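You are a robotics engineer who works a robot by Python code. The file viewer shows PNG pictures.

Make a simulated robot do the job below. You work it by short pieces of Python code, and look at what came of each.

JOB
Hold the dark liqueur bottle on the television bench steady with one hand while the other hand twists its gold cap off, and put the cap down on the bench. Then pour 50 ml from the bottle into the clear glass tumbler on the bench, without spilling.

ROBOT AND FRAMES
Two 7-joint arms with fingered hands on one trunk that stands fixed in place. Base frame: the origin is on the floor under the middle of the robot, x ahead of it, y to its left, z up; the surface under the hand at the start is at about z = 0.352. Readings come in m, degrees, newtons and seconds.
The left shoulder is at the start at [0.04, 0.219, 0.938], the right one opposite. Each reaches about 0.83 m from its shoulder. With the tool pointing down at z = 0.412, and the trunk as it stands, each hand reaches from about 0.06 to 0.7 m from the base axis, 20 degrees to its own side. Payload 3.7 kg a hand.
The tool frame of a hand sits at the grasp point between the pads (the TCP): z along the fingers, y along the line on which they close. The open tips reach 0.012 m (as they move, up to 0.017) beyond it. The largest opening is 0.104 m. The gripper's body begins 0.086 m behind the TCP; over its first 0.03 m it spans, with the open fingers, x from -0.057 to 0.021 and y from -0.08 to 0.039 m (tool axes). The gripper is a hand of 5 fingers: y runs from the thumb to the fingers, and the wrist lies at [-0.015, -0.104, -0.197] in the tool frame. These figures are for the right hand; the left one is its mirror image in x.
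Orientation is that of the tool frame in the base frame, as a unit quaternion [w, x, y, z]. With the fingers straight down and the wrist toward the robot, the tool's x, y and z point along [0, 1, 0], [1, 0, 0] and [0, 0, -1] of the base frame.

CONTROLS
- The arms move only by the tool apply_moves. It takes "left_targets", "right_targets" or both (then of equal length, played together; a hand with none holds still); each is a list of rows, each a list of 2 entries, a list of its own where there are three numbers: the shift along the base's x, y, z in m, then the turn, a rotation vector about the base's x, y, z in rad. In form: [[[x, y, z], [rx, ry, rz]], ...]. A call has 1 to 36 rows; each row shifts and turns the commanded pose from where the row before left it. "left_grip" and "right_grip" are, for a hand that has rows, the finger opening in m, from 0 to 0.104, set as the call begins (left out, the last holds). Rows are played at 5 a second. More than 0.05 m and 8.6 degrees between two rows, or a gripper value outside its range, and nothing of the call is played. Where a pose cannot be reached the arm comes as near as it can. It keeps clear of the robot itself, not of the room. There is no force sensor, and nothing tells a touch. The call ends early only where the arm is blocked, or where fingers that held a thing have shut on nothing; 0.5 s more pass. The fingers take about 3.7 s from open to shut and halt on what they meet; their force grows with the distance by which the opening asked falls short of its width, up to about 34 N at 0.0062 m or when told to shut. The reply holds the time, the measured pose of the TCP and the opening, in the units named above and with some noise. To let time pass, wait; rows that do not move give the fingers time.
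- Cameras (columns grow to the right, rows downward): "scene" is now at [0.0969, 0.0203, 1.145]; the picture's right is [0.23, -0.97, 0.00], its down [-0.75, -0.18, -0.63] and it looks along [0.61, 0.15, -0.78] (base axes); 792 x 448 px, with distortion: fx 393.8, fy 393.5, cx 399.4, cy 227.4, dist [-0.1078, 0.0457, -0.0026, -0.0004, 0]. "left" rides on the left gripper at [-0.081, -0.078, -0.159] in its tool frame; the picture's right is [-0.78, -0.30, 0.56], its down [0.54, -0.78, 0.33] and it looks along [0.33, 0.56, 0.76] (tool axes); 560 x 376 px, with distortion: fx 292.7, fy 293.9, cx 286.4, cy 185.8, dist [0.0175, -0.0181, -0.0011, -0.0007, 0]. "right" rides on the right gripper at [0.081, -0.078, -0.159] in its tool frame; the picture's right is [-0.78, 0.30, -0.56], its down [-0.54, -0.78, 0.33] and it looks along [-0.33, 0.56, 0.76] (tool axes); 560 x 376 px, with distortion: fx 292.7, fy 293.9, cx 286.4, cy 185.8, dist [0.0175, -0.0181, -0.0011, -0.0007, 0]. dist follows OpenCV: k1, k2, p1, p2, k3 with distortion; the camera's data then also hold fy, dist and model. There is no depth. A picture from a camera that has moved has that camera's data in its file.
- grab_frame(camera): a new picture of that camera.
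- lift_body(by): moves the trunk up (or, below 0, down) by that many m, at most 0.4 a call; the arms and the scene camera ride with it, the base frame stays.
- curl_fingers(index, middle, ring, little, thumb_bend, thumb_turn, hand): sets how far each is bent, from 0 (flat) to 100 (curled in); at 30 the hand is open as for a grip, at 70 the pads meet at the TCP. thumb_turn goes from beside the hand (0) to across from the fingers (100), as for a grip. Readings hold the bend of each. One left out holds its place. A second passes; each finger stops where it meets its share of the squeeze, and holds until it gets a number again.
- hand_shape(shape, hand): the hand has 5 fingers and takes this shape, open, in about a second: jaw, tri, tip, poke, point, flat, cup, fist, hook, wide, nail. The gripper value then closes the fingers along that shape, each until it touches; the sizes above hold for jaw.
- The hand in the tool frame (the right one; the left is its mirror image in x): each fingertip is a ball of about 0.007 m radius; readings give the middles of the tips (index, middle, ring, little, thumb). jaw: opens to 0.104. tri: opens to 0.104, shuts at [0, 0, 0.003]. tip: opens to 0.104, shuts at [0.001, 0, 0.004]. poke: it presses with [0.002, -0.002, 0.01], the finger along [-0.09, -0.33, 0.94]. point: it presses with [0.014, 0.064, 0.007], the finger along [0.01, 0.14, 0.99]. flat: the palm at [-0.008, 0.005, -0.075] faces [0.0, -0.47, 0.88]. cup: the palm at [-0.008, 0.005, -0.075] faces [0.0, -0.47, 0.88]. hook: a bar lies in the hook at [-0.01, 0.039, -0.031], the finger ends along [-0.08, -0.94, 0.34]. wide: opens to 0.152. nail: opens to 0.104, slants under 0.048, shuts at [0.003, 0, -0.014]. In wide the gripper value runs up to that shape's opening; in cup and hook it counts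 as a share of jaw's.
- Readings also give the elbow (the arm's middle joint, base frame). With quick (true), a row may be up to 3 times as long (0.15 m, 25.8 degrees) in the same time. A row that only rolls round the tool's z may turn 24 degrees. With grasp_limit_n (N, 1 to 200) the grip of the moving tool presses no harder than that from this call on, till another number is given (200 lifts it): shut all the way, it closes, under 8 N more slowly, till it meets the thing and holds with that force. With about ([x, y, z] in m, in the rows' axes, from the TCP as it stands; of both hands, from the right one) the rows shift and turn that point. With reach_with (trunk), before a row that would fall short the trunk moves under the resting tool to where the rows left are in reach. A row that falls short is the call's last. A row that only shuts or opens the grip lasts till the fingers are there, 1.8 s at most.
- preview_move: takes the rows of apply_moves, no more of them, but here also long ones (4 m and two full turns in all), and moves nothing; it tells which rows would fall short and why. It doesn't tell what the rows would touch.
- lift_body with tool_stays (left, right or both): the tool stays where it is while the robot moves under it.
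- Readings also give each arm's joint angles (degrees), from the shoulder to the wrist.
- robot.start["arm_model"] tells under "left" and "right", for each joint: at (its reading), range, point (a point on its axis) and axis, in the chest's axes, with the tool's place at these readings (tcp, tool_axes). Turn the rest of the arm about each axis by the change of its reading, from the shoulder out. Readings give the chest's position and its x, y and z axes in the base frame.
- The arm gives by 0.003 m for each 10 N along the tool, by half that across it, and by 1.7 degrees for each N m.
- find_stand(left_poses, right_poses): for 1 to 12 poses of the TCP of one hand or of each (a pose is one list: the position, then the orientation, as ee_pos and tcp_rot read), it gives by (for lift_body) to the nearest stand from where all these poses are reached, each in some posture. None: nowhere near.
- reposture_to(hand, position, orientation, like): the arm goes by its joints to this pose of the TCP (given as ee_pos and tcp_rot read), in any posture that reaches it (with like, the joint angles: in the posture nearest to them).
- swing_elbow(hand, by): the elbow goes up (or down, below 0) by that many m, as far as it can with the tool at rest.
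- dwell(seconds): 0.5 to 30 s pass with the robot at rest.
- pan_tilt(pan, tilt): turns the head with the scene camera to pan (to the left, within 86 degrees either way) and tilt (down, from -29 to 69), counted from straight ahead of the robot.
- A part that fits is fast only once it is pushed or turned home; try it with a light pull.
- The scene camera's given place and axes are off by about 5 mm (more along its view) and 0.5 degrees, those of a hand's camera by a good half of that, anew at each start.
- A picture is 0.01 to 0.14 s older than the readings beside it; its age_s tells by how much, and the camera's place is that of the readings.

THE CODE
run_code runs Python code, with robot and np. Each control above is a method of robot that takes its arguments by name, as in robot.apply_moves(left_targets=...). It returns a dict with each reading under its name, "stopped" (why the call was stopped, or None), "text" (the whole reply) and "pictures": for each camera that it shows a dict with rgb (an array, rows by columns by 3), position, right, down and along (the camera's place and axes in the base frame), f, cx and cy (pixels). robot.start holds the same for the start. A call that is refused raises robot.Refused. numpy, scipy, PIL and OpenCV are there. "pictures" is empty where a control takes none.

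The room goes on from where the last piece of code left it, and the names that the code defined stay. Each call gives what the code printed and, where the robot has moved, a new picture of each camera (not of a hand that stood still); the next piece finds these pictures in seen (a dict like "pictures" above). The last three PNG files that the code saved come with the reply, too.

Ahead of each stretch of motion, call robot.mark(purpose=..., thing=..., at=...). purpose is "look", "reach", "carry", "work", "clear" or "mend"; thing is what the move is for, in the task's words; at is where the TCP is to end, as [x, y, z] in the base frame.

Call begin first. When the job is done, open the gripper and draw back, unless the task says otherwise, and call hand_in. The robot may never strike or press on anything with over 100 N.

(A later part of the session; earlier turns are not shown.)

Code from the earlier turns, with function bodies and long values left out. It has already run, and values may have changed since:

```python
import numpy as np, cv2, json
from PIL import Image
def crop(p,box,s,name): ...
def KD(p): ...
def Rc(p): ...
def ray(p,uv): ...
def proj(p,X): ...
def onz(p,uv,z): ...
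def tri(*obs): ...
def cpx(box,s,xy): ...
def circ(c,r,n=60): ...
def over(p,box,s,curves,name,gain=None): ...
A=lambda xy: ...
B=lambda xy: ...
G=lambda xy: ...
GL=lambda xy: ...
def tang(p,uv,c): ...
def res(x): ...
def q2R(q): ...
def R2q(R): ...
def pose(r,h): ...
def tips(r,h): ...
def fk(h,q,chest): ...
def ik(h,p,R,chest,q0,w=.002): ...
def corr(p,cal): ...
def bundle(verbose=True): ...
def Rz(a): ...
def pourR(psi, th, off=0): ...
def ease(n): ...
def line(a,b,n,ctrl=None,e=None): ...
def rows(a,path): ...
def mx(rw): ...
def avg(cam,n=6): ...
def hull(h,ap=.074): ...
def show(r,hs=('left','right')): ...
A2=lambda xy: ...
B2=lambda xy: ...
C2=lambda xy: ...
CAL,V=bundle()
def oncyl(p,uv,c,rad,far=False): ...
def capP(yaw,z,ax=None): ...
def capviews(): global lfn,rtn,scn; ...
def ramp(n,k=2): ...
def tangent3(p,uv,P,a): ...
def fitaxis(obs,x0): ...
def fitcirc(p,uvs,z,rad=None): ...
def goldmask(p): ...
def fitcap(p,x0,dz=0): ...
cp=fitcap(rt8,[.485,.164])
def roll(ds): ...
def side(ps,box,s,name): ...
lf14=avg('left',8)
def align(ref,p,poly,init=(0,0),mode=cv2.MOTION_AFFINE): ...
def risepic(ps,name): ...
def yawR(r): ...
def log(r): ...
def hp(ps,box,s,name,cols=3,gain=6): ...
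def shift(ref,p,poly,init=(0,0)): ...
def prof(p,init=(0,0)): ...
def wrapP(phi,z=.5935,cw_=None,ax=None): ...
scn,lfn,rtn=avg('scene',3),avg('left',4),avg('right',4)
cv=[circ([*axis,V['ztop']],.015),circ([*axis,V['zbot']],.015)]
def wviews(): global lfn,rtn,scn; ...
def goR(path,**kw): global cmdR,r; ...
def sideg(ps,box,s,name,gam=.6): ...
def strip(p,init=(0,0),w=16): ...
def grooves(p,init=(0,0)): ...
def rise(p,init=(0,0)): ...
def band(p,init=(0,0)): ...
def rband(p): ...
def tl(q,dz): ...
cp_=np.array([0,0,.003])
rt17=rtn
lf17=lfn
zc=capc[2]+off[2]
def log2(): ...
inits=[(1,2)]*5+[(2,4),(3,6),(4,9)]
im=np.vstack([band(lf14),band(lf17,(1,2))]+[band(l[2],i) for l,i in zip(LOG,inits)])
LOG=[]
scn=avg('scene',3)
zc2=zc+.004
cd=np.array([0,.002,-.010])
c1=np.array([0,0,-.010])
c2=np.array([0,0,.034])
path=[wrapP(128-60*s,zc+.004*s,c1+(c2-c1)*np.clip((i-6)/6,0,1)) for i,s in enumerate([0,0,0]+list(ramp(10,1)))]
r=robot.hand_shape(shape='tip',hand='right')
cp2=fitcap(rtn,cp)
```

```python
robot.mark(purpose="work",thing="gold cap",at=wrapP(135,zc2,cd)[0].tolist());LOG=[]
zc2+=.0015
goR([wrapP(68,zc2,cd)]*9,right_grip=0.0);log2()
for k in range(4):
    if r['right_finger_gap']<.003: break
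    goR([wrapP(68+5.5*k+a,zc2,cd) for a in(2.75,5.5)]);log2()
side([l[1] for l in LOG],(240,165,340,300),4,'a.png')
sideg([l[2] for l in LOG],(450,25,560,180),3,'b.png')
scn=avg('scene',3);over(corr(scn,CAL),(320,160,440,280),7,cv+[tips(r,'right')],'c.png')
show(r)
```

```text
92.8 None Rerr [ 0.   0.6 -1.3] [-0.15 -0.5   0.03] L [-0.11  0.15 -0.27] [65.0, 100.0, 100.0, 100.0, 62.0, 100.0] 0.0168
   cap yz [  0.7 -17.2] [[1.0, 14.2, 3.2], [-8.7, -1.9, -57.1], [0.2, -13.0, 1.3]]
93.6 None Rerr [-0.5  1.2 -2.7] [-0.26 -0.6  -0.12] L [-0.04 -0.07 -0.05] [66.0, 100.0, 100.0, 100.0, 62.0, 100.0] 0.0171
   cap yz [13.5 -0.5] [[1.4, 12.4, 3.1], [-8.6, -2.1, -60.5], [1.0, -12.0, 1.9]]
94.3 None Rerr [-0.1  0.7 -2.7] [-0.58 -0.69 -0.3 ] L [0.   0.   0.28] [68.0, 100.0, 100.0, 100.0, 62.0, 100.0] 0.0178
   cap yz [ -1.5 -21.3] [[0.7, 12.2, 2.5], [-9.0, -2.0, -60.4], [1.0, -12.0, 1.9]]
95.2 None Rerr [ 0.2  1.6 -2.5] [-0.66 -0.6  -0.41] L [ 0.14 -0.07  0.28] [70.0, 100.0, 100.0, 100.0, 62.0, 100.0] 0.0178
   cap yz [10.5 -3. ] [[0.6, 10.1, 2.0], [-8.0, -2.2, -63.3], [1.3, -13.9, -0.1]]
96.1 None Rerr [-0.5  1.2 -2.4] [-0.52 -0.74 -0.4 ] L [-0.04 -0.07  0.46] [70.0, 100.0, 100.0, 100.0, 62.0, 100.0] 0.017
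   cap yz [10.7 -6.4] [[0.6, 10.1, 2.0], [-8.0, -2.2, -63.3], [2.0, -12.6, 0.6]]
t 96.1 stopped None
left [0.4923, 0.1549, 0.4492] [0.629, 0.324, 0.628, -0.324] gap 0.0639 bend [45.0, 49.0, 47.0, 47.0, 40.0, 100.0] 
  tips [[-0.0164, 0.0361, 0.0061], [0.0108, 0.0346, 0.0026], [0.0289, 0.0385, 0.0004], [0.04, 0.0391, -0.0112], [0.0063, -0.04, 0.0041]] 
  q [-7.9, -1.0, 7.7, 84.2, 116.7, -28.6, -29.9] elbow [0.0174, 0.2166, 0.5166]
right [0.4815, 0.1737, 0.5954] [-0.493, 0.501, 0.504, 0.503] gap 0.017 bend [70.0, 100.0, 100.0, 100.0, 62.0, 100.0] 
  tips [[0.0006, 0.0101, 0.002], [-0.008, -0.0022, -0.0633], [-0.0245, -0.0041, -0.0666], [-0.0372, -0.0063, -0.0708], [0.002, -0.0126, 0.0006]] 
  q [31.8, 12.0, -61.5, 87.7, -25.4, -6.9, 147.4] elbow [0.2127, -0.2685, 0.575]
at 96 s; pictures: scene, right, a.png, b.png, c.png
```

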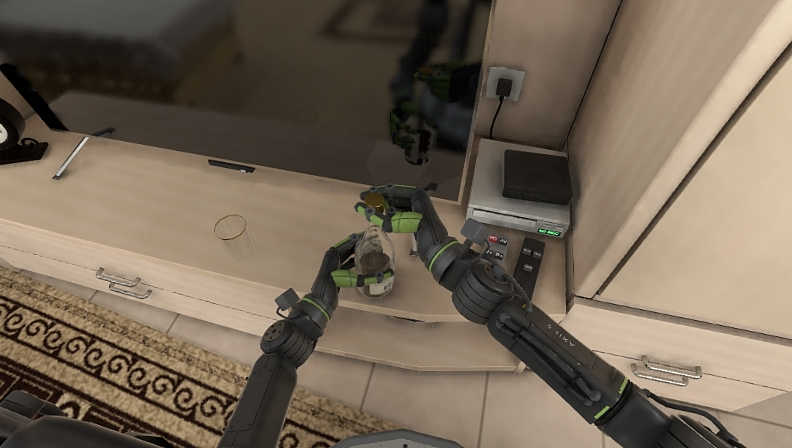

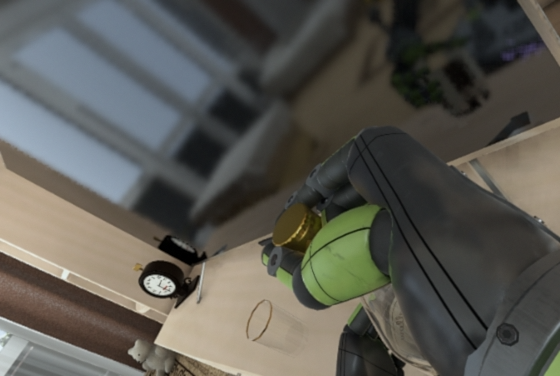

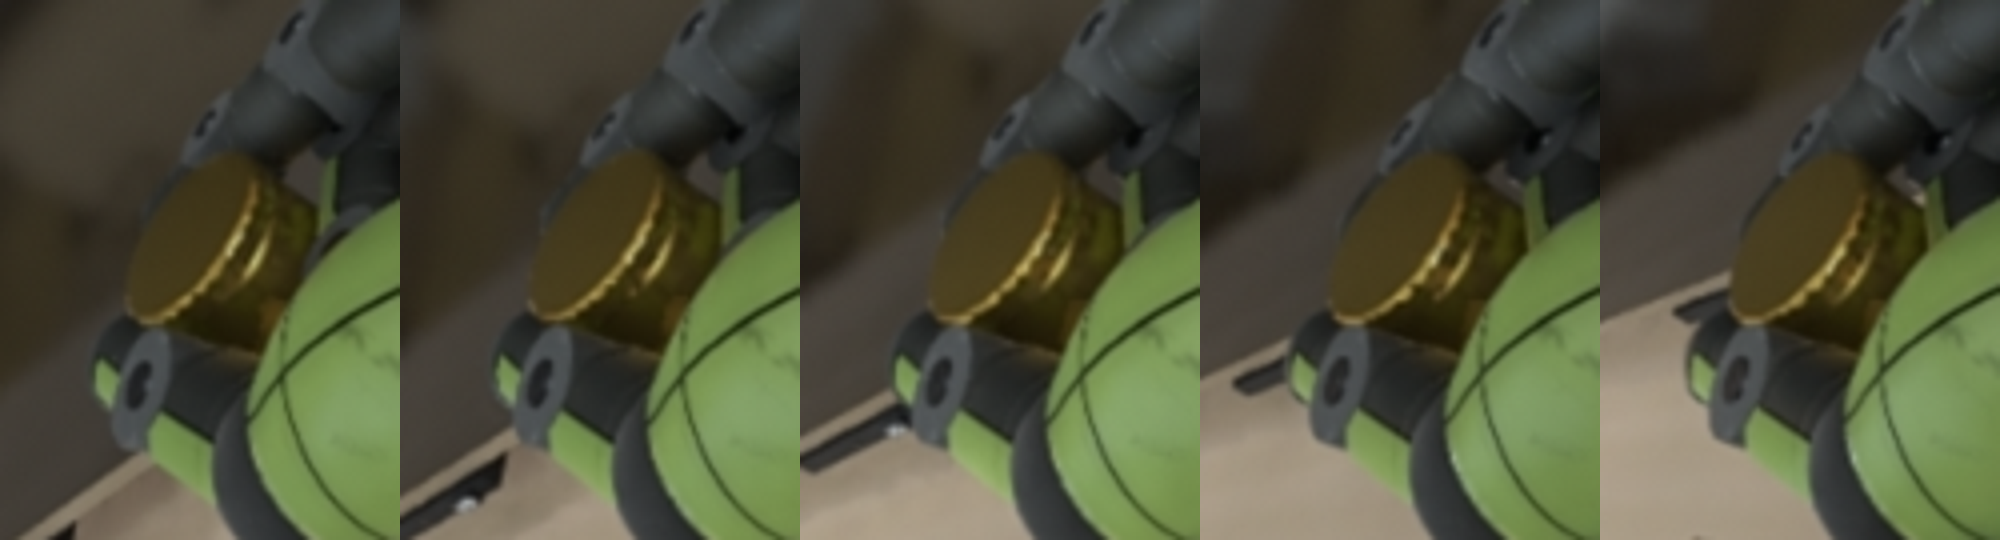

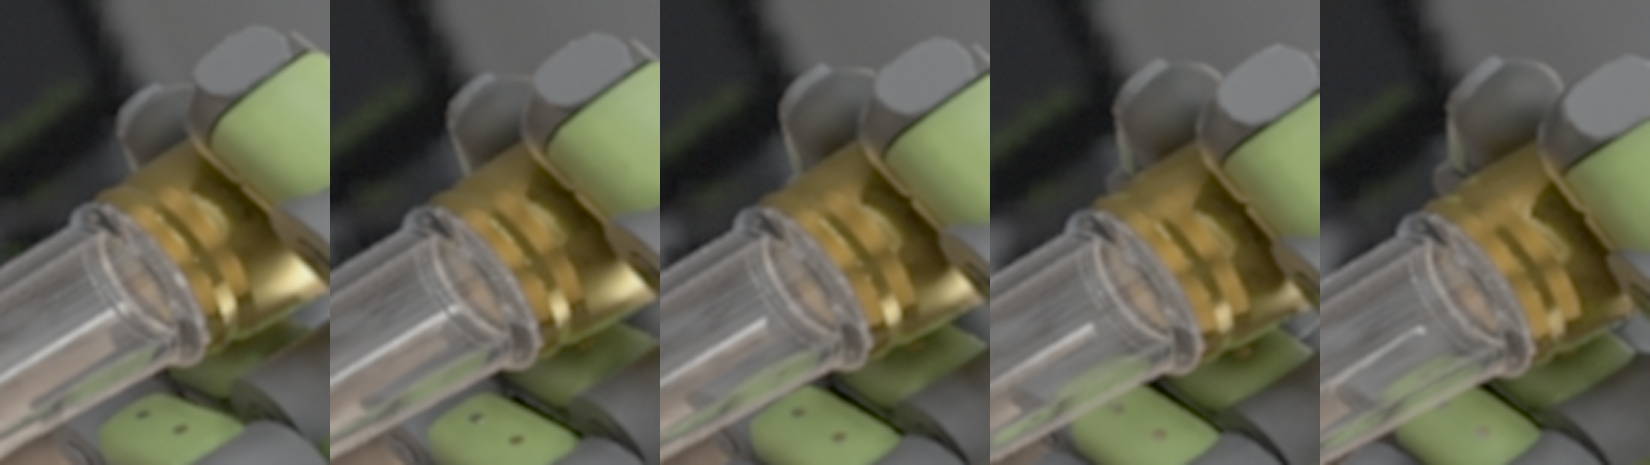

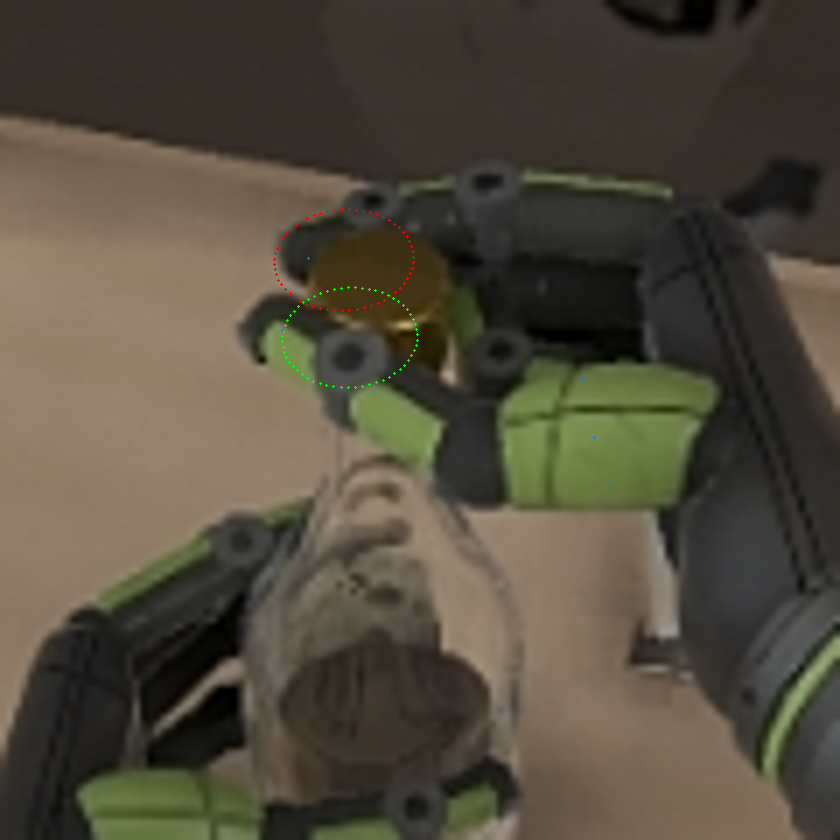

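```python
hp([l[1] for l in LOG],(265,195,325,255),9,'a.png',cols=3,gain=3)
side([l[1] for l in LOG[2:]],(265,195,325,255),10,'b.png')
print([round(rise(l[2],(3,5)),2) for l in LOG])
lfn=avg('left',8);sideg([lfn],(450,25,560,180),7,'c.png')
```

```text
[np.float64(-0.35), np.float64(-0.4), np.float64(-0.4), np.float64(-0.1), np.float64(0.1)]
at 96 s; pictures: a.png, b.png, c.png
```

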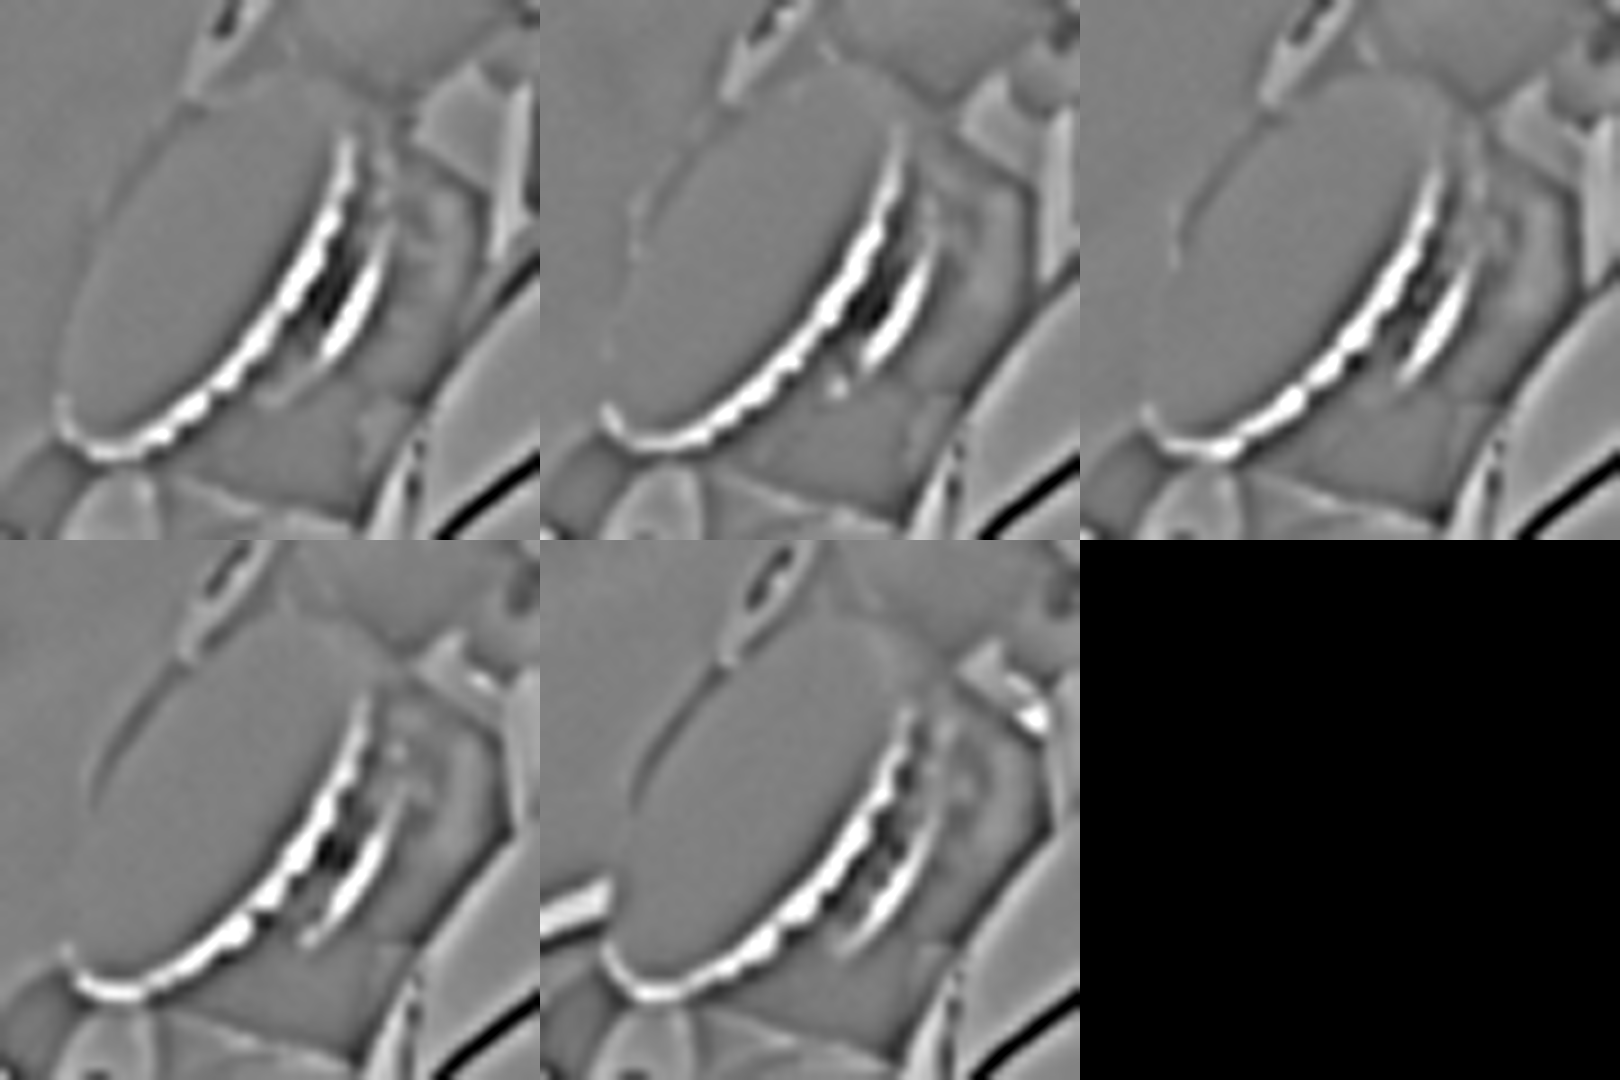

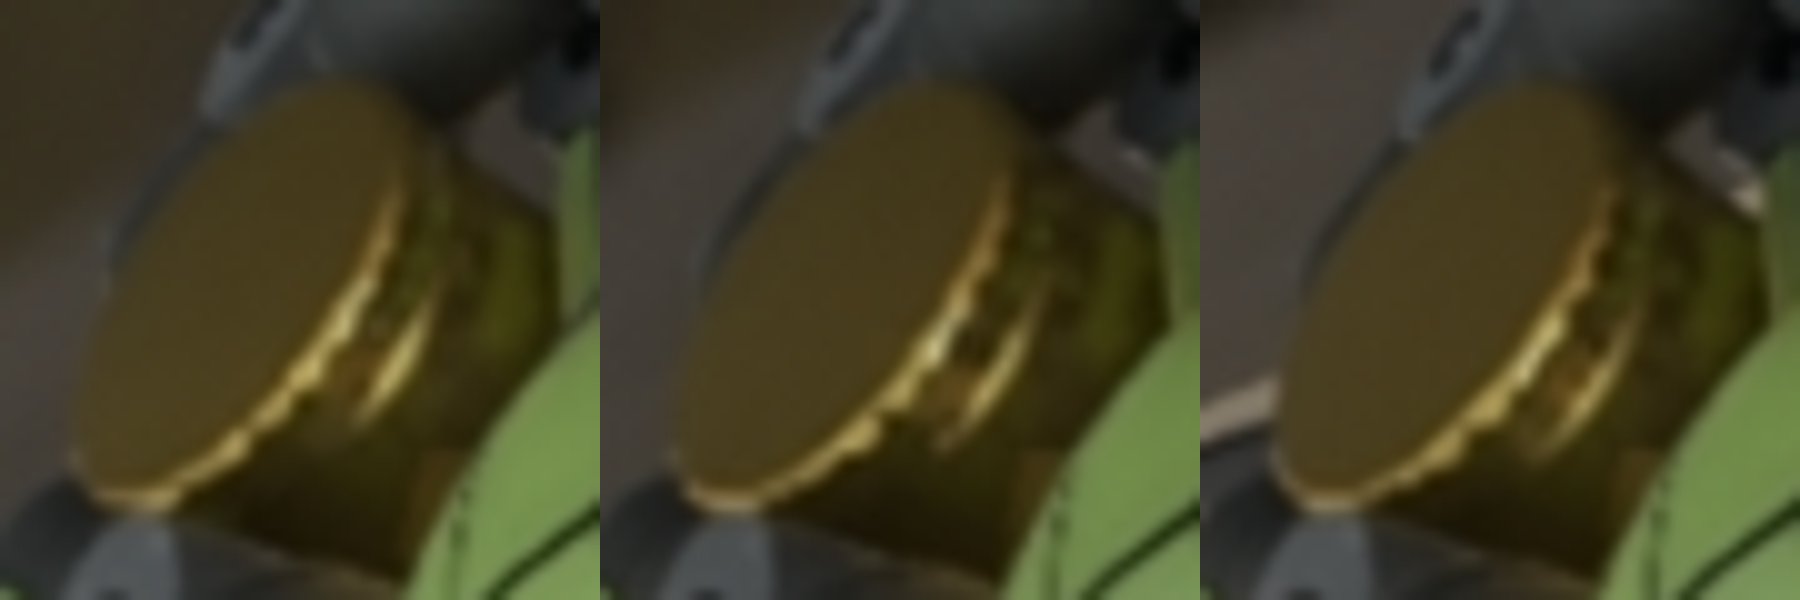

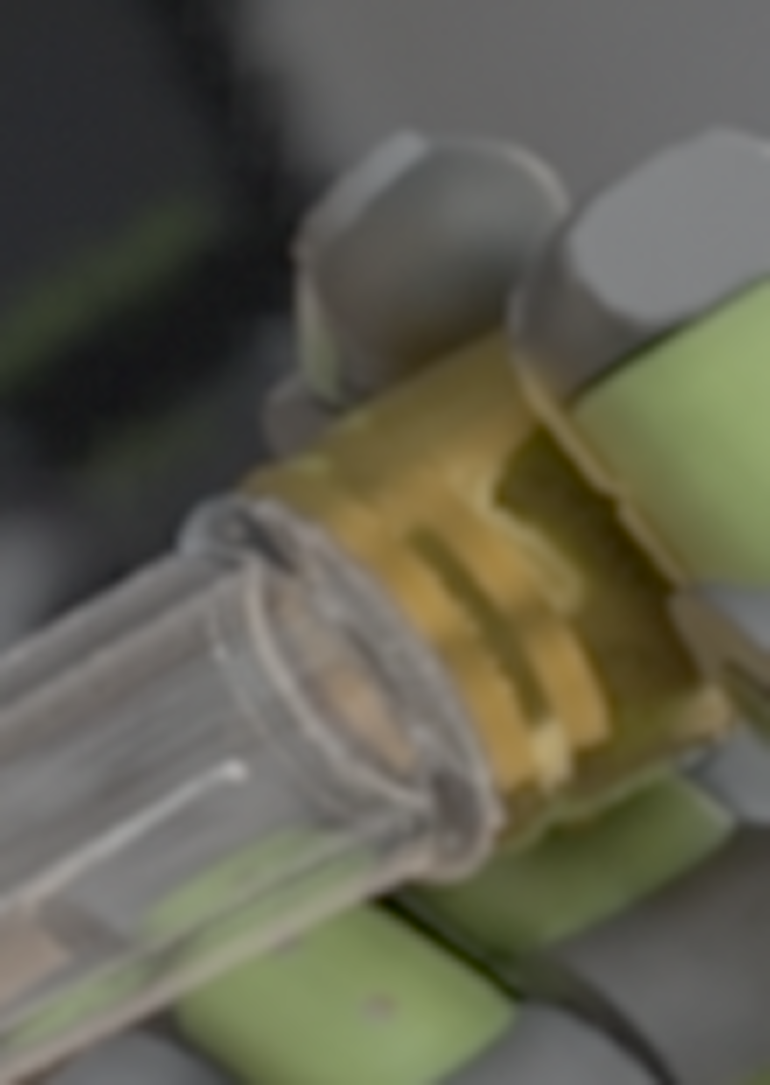

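```python
LOG=[]
r=robot.curl_fingers(thumb_bend=90,hand='right');show(r,['right']);log2()
cd=np.array([0,.002,-.013])
for k in range(2):
    goR([wrapP(90+5.5*k+a,zc2,cd) for a in(2.75,5.5)]);log2()
side([l[1] for l in LOG],(240,165,340,300),4,'a.png')
sideg([l[2] for l in LOG],(450,25,560,180),4,'b.png')
scn=avg('scene',3);over(corr(scn,CAL),(320,160,440,280),7,cv+[tips(r,'right')],'c.png')
print([round(rise(l[2],(3,5)),2) for l in LOG])
```

```text
t 96.9 stopped None
right [0.4814, 0.1738, 0.5957] [-0.497, 0.499, 0.504, 0.5] gap 0.01 bend [71.0, 100.0, 100.0, 100.0, 67.0, 100.0] 
  tips [[0.0016, 0.0048, 0.001], [-0.0093, -0.0015, -0.0586], [-0.0245, -0.0041, -0.0666], [-0.0372, -0.0063, -0.0708], [0.0, -0.0206, 0.0049]] 
  q [32.0, 12.1, -61.6, 87.3, -25.0, -6.1, 147.8] elbow [0.2121, -0.2688, 0.5726]
   cap yz [10.9  1.9] [[1.6, 4.8, 1.0], [-9.3, -1.5, -58.6], [0.0, -20.6, 4.9]]
97.9 None Rerr [ 0.4 -0.2 -2.3] [-0.34 -0.13 -0.11] L [-0.11 -0.03  0.02] [72.0, 100.0, 100.0, 100.0, 70.0, 100.0] 0.0157
   cap yz [ -8.5 -22.1] [[2.1, 4.5, 1.3], [-9.3, -1.5, -58.6], [-0.8, -26.1, 7.6]]
98.5 None Rerr [ 0.   0.4 -1.8] [-0.36 -0.44 -0.5 ] L [-0.04 -0.25  0.02] [72.0, 100.0, 100.0, 100.0, 34.0, 100.0] 0.0153
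   cap yz [ -7.9 -20.6] [[2.2, 3.3, 1.4], [-9.3, -1.5, -58.6], [-0.8, -26.1, 7.6]]
[np.float64(-0.25), np.float64(-0.05), np.float64(-0.1)]
at 99 s; pictures: scene, right, a.png, b.png, c.png
```

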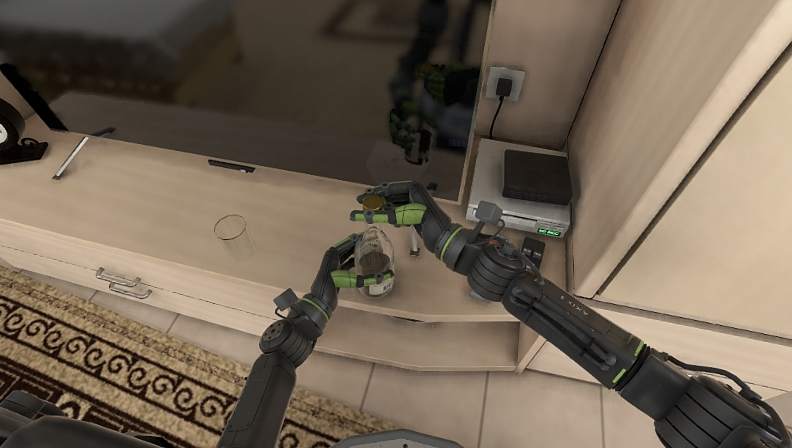

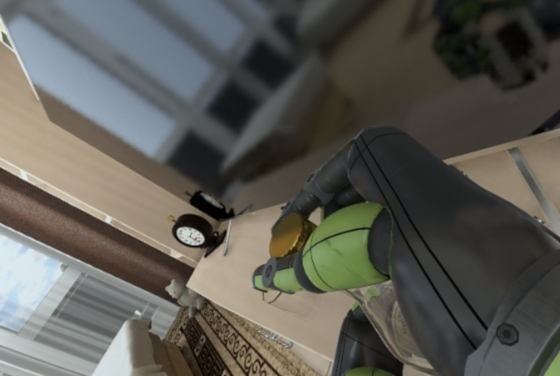

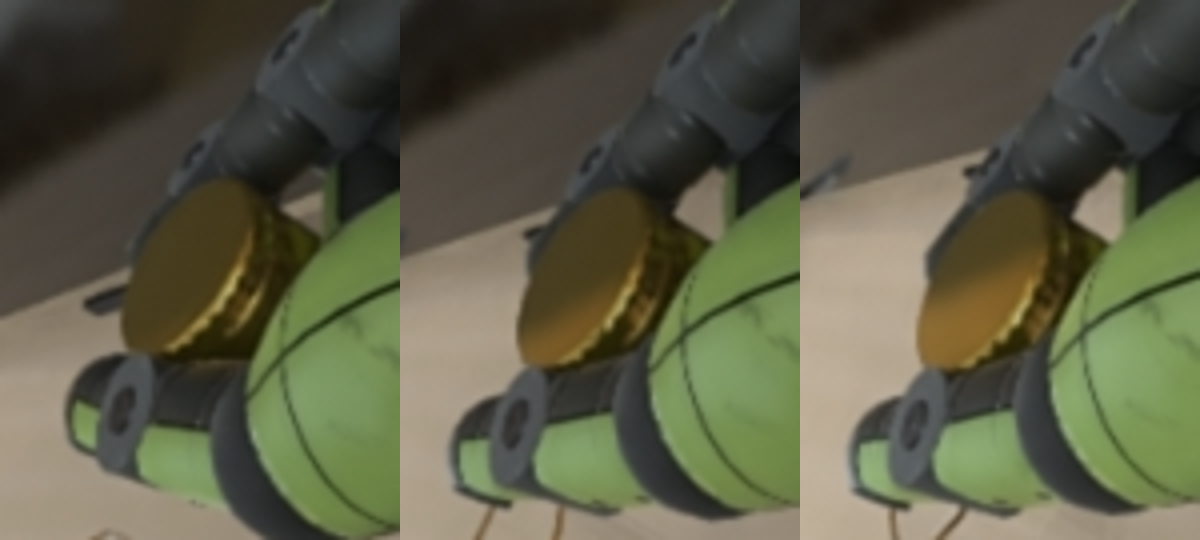

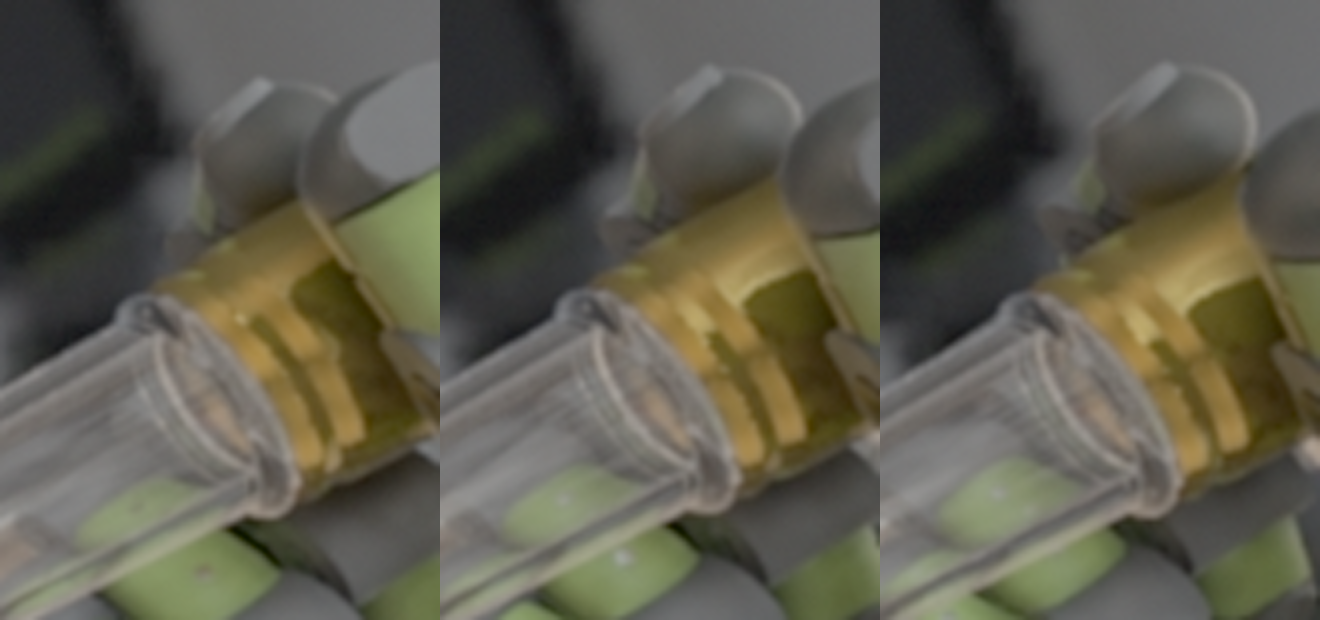

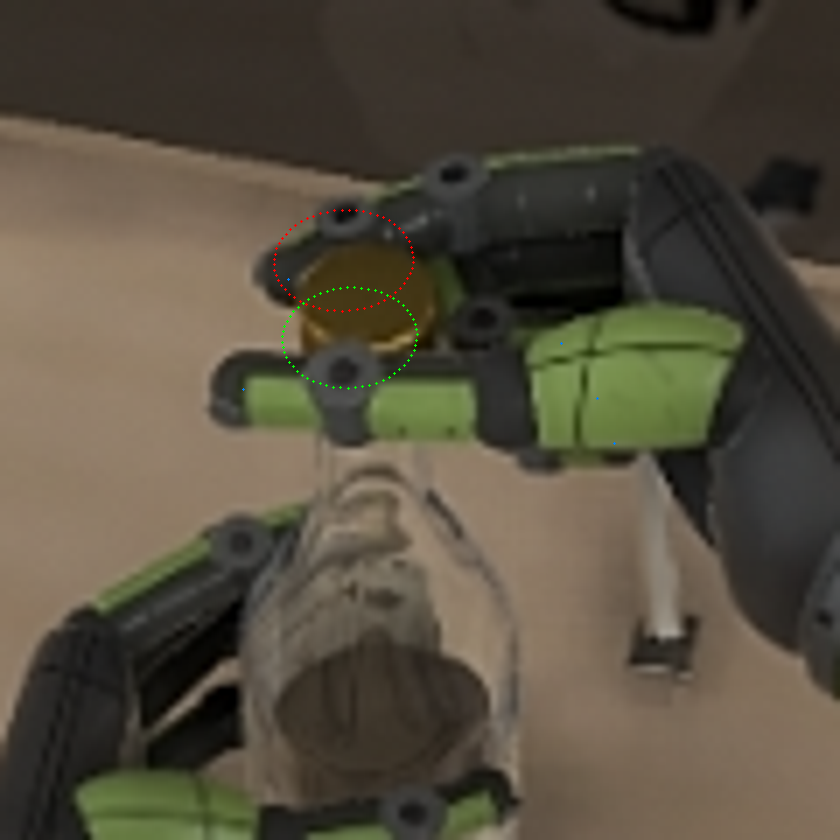

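```python
cw=np.array([0,.003,-.057]);zw=.5955
robot.mark(purpose="mend",thing="gold cap",at=wrapP(85,zw)[0].tolist())
path=[wrapP(101-10*s,zc2,cd+(c2-cd)*s) for s in [0,0,0,0,0]+list(ramp(6,1))]
goR(path,right_grip=.09)
r=robot.hand_shape(shape='jaw',hand='right');show(r,['right'])
goR([wrapP(91-6*s,zc2+(zw-zc2)*s,c2+(cw-c2)*s) for s in ramp(10,2)])
r=robot.curl_fingers(thumb_bend=100,thumb_turn=100,hand='right');show(r,['right'])
r=robot.dwell(seconds=1.);show(r);wviews()
```

```text
102.6 None Rerr [ 0.9  1.6 -4.3] [-0.34 -0.81  0.15] L [ 0.25 -0.22 -0.27] [34.0, 93.0, 95.0, 96.0, 35.0, 98.0] 0.0919
t 103.5 stopped None
right [0.4857, 0.13, 0.5935] [-0.5, 0.493, 0.51, 0.497] gap 0.0994 bend [31.0, 32.0, 36.0, 41.0, 32.0, 98.0] 
  tips [[0.0055, 0.0554, 0.003], [-0.0108, 0.0559, 0.0041], [-0.0269, 0.0508, 0.0019], [-0.0431, 0.0467, -0.0136], [0.0003, -0.0602, 0.0016]] 
  q [32.5, 19.1, -61.1, 90.5, -20.8, -2.3, 147.1] elbow [0.2138, -0.3057, 0.5841]
105.9 None Rerr [-2.1  2.4 -1.1] [-0.14 -0.57  0.07] L [ 0.18 -0.18 -0.2 ] [31.0, 30.0, 30.0, 32.0, 34.0, 98.0] 0.0975
t 107.2 stopped None
right [0.4841, 0.2215, 0.5944] [-0.475, 0.52, 0.481, 0.523] gap 0.0307 bend [29.0, 30.0, 30.0, 31.0, 100.0, 55.0] 
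  tips [[0.0047, 0.0591, 0.0027], [-0.0112, 0.059, 0.0042], [-0.0265, 0.0592, 0.0001], [-0.0433, 0.0565, -0.0194], [0.019, 0.0387, -0.0361]] 
  q [26.7, 0.5, -56.2, 82.1, -27.9, -10.3, 139.3] elbow [0.1932, -0.2039, 0.5604]
t 108.2 stopped None
left [0.493, 0.1566, 0.4487] [0.626, 0.325, 0.628, -0.329] gap 0.0647 bend [44.0, 49.0, 47.0, 47.0, 41.0, 100.0] 
  tips [[-0.0192, 0.0361, 0.0064], [0.0123, 0.0353, 0.0039], [0.0285, 0.0375, 0.0003], [0.0424, 0.0395, -0.0113], [0.006, -0.04, 0.0031]] 
  q [-7.8, -0.3, 7.5, 83.9, 116.8, -28.9, -29.0] elbow [0.0182, 0.2207, 0.5199]
right [0.4838, 0.2215, 0.5944] [-0.475, 0.52, 0.481, 0.522] gap 0.0298 bend [32.0, 30.0, 30.0, 31.0, 100.0, 56.0] 
  tips [[0.0033, 0.056, 0.0032], [-0.0112, 0.059, 0.0042], [-0.0265, 0.0592, 0.0001], [-0.0433, 0.0565, -0.0194], [0.018, 0.0354, -0.0332]] 
  q [26.8, 0.6, -56.3, 82.1, -27.8, -10.2, 139.3] elbow [0.193, -0.2053, 0.5555]
at 108 s; pictures: scene, right, a.png, b.png, c.png
```

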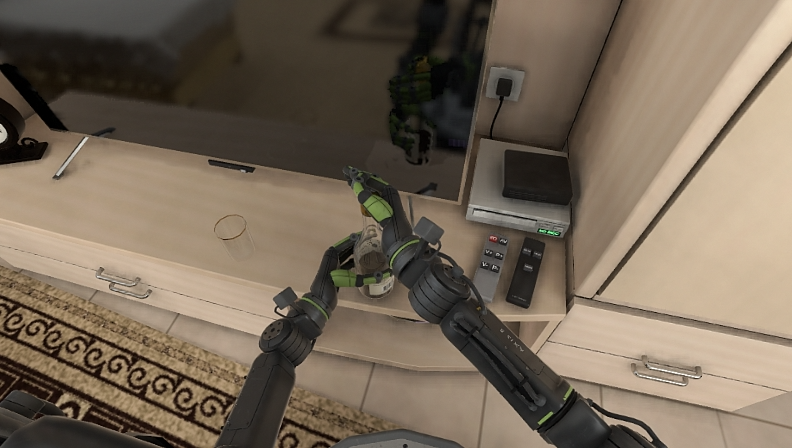

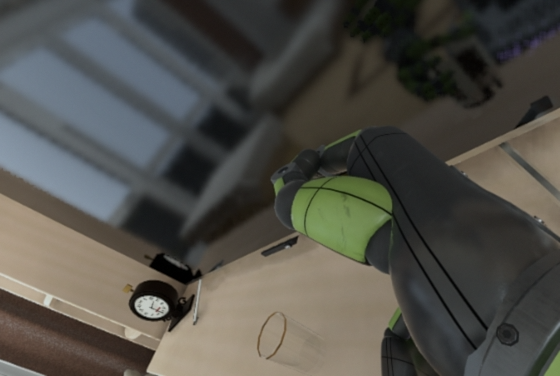

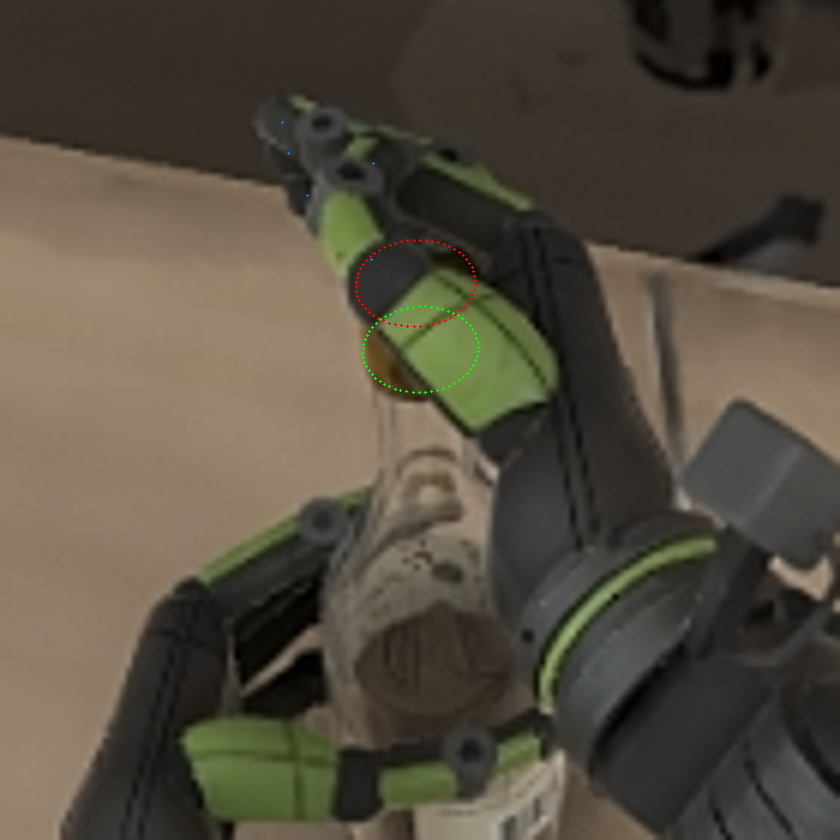

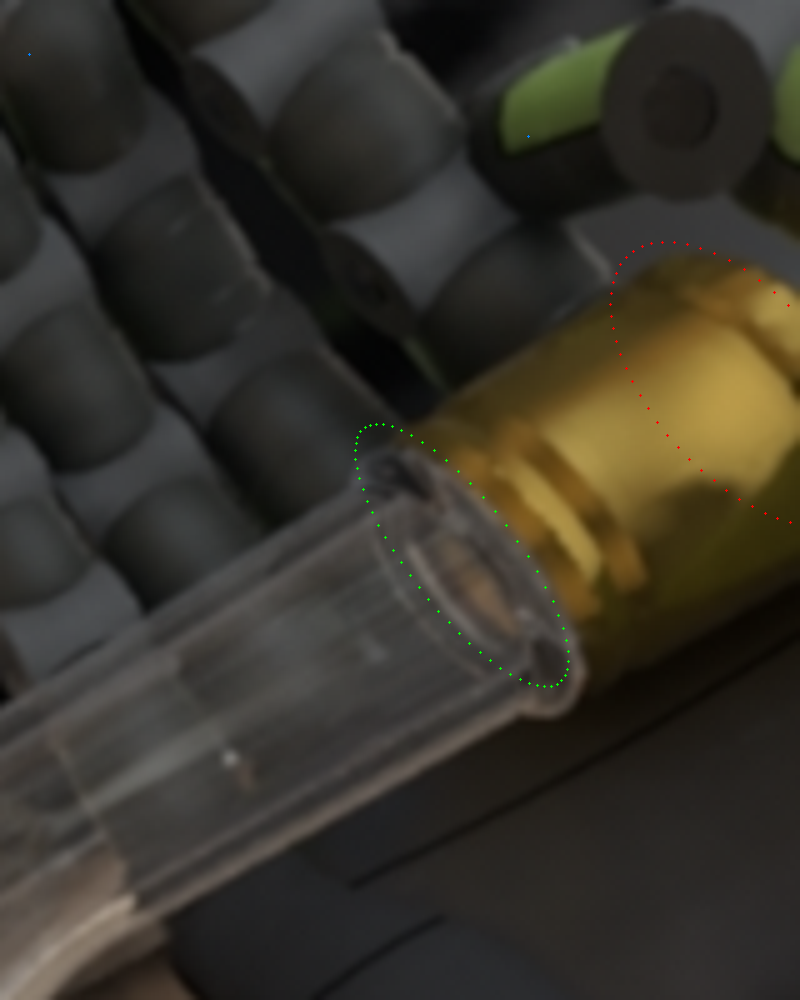

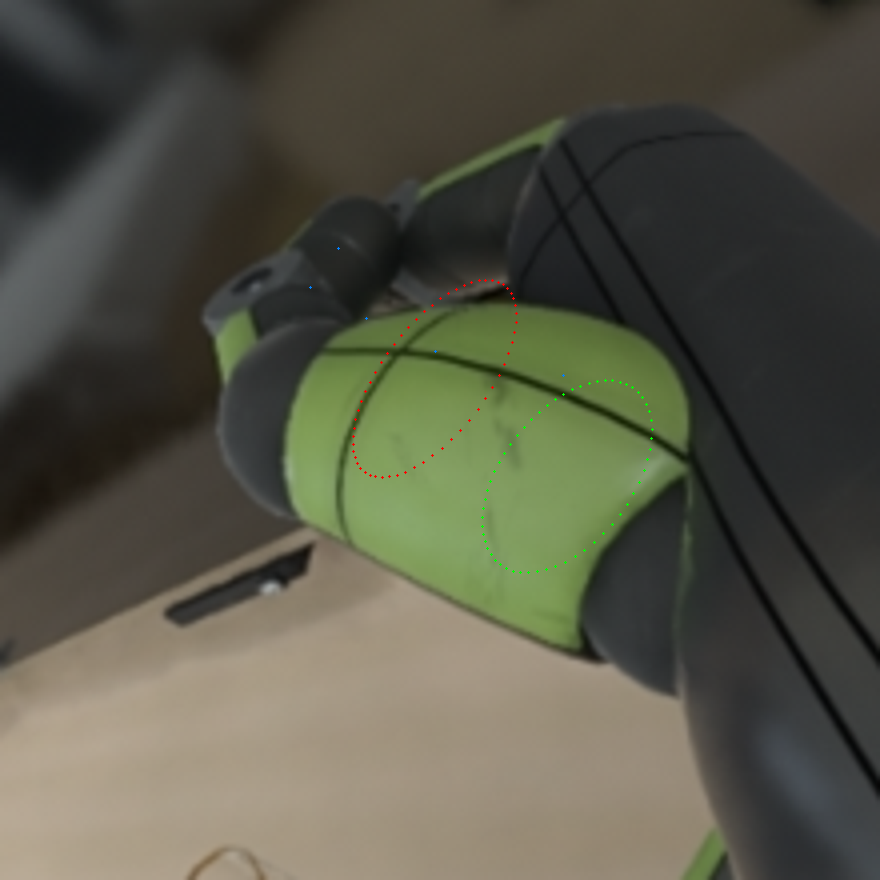

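```python
cj=np.array([0,0,.0055]);zj=.596
robot.mark(purpose="mend",thing="gold cap",at=wrapP(75,zj,cj)[0].tolist())
goR([wrapP(85-10*s,zw+(zj-zw)*s,cw+(cj-cw)*s) for s in [0,0,0,0]+list(ramp(8,2))],right_grip=.052);show(r)
capviews();cp2=fitcap(rtn,cp);print(cp2,(np.r_[cp2,.593]-pose(r,'right')[0])@pose(r,'right')[1],prof(lfn,(1,2))[0],rise(lfn,(1,2)))
over(corr(scn,CAL),(320,160,440,280),7,cv+[tips(r,'right')],'c.png')
side([rt17,rtn],(230,165,340,320),6,'b.png')
```

```text
112.0 None Rerr [-1.7  1.1 -1.7] [-0.55 -0.22  0.  ] L [-0.07  0.22 -0.09] [50.0, 50.0, 50.0, 50.0, 51.0, 100.0] 0.0513
t 112.0 stopped None
left [0.4931, 0.1567, 0.4485] [0.626, 0.326, 0.628, -0.328] gap 0.0647 bend [44.0, 49.0, 47.0, 47.0, 41.0, 100.0] 
  tips [[-0.0196, 0.0345, 0.0073], [0.0112, 0.0338, 0.0043], [0.0285, 0.0375, 0.0003], [0.0405, 0.0385, -0.0111], [0.006, -0.04, 0.0031]] 
  q [-7.7, -0.4, 7.6, 83.8, 116.9, -29.1, -29.3] elbow [0.0182, 0.2207, 0.5199]
right [0.4809, 0.1583, 0.5943] [-0.427, 0.562, 0.434, 0.56] gap 0.0513 bend [50.0, 50.0, 50.0, 50.0, 51.0, 100.0] 
  tips [[0.0062, 0.0328, 0.0038], [-0.0114, 0.0328, 0.0037], [-0.0264, 0.0336, -0.0005], [-0.0432, 0.0352, -0.0124], [-0.0003, -0.0325, 0.0033]] 
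  q [17.0, 4.9, -50.5, 94.4, -35.3, -18.1, 139.8] elbow [0.1438, -0.2311, 0.5365]
[0.4797 0.1576] [-0.0013 -0.001  -0.0009] [1.88 1.63] 0.05
at 112 s; pictures: scene, right, a.png, c.png, b.png
```

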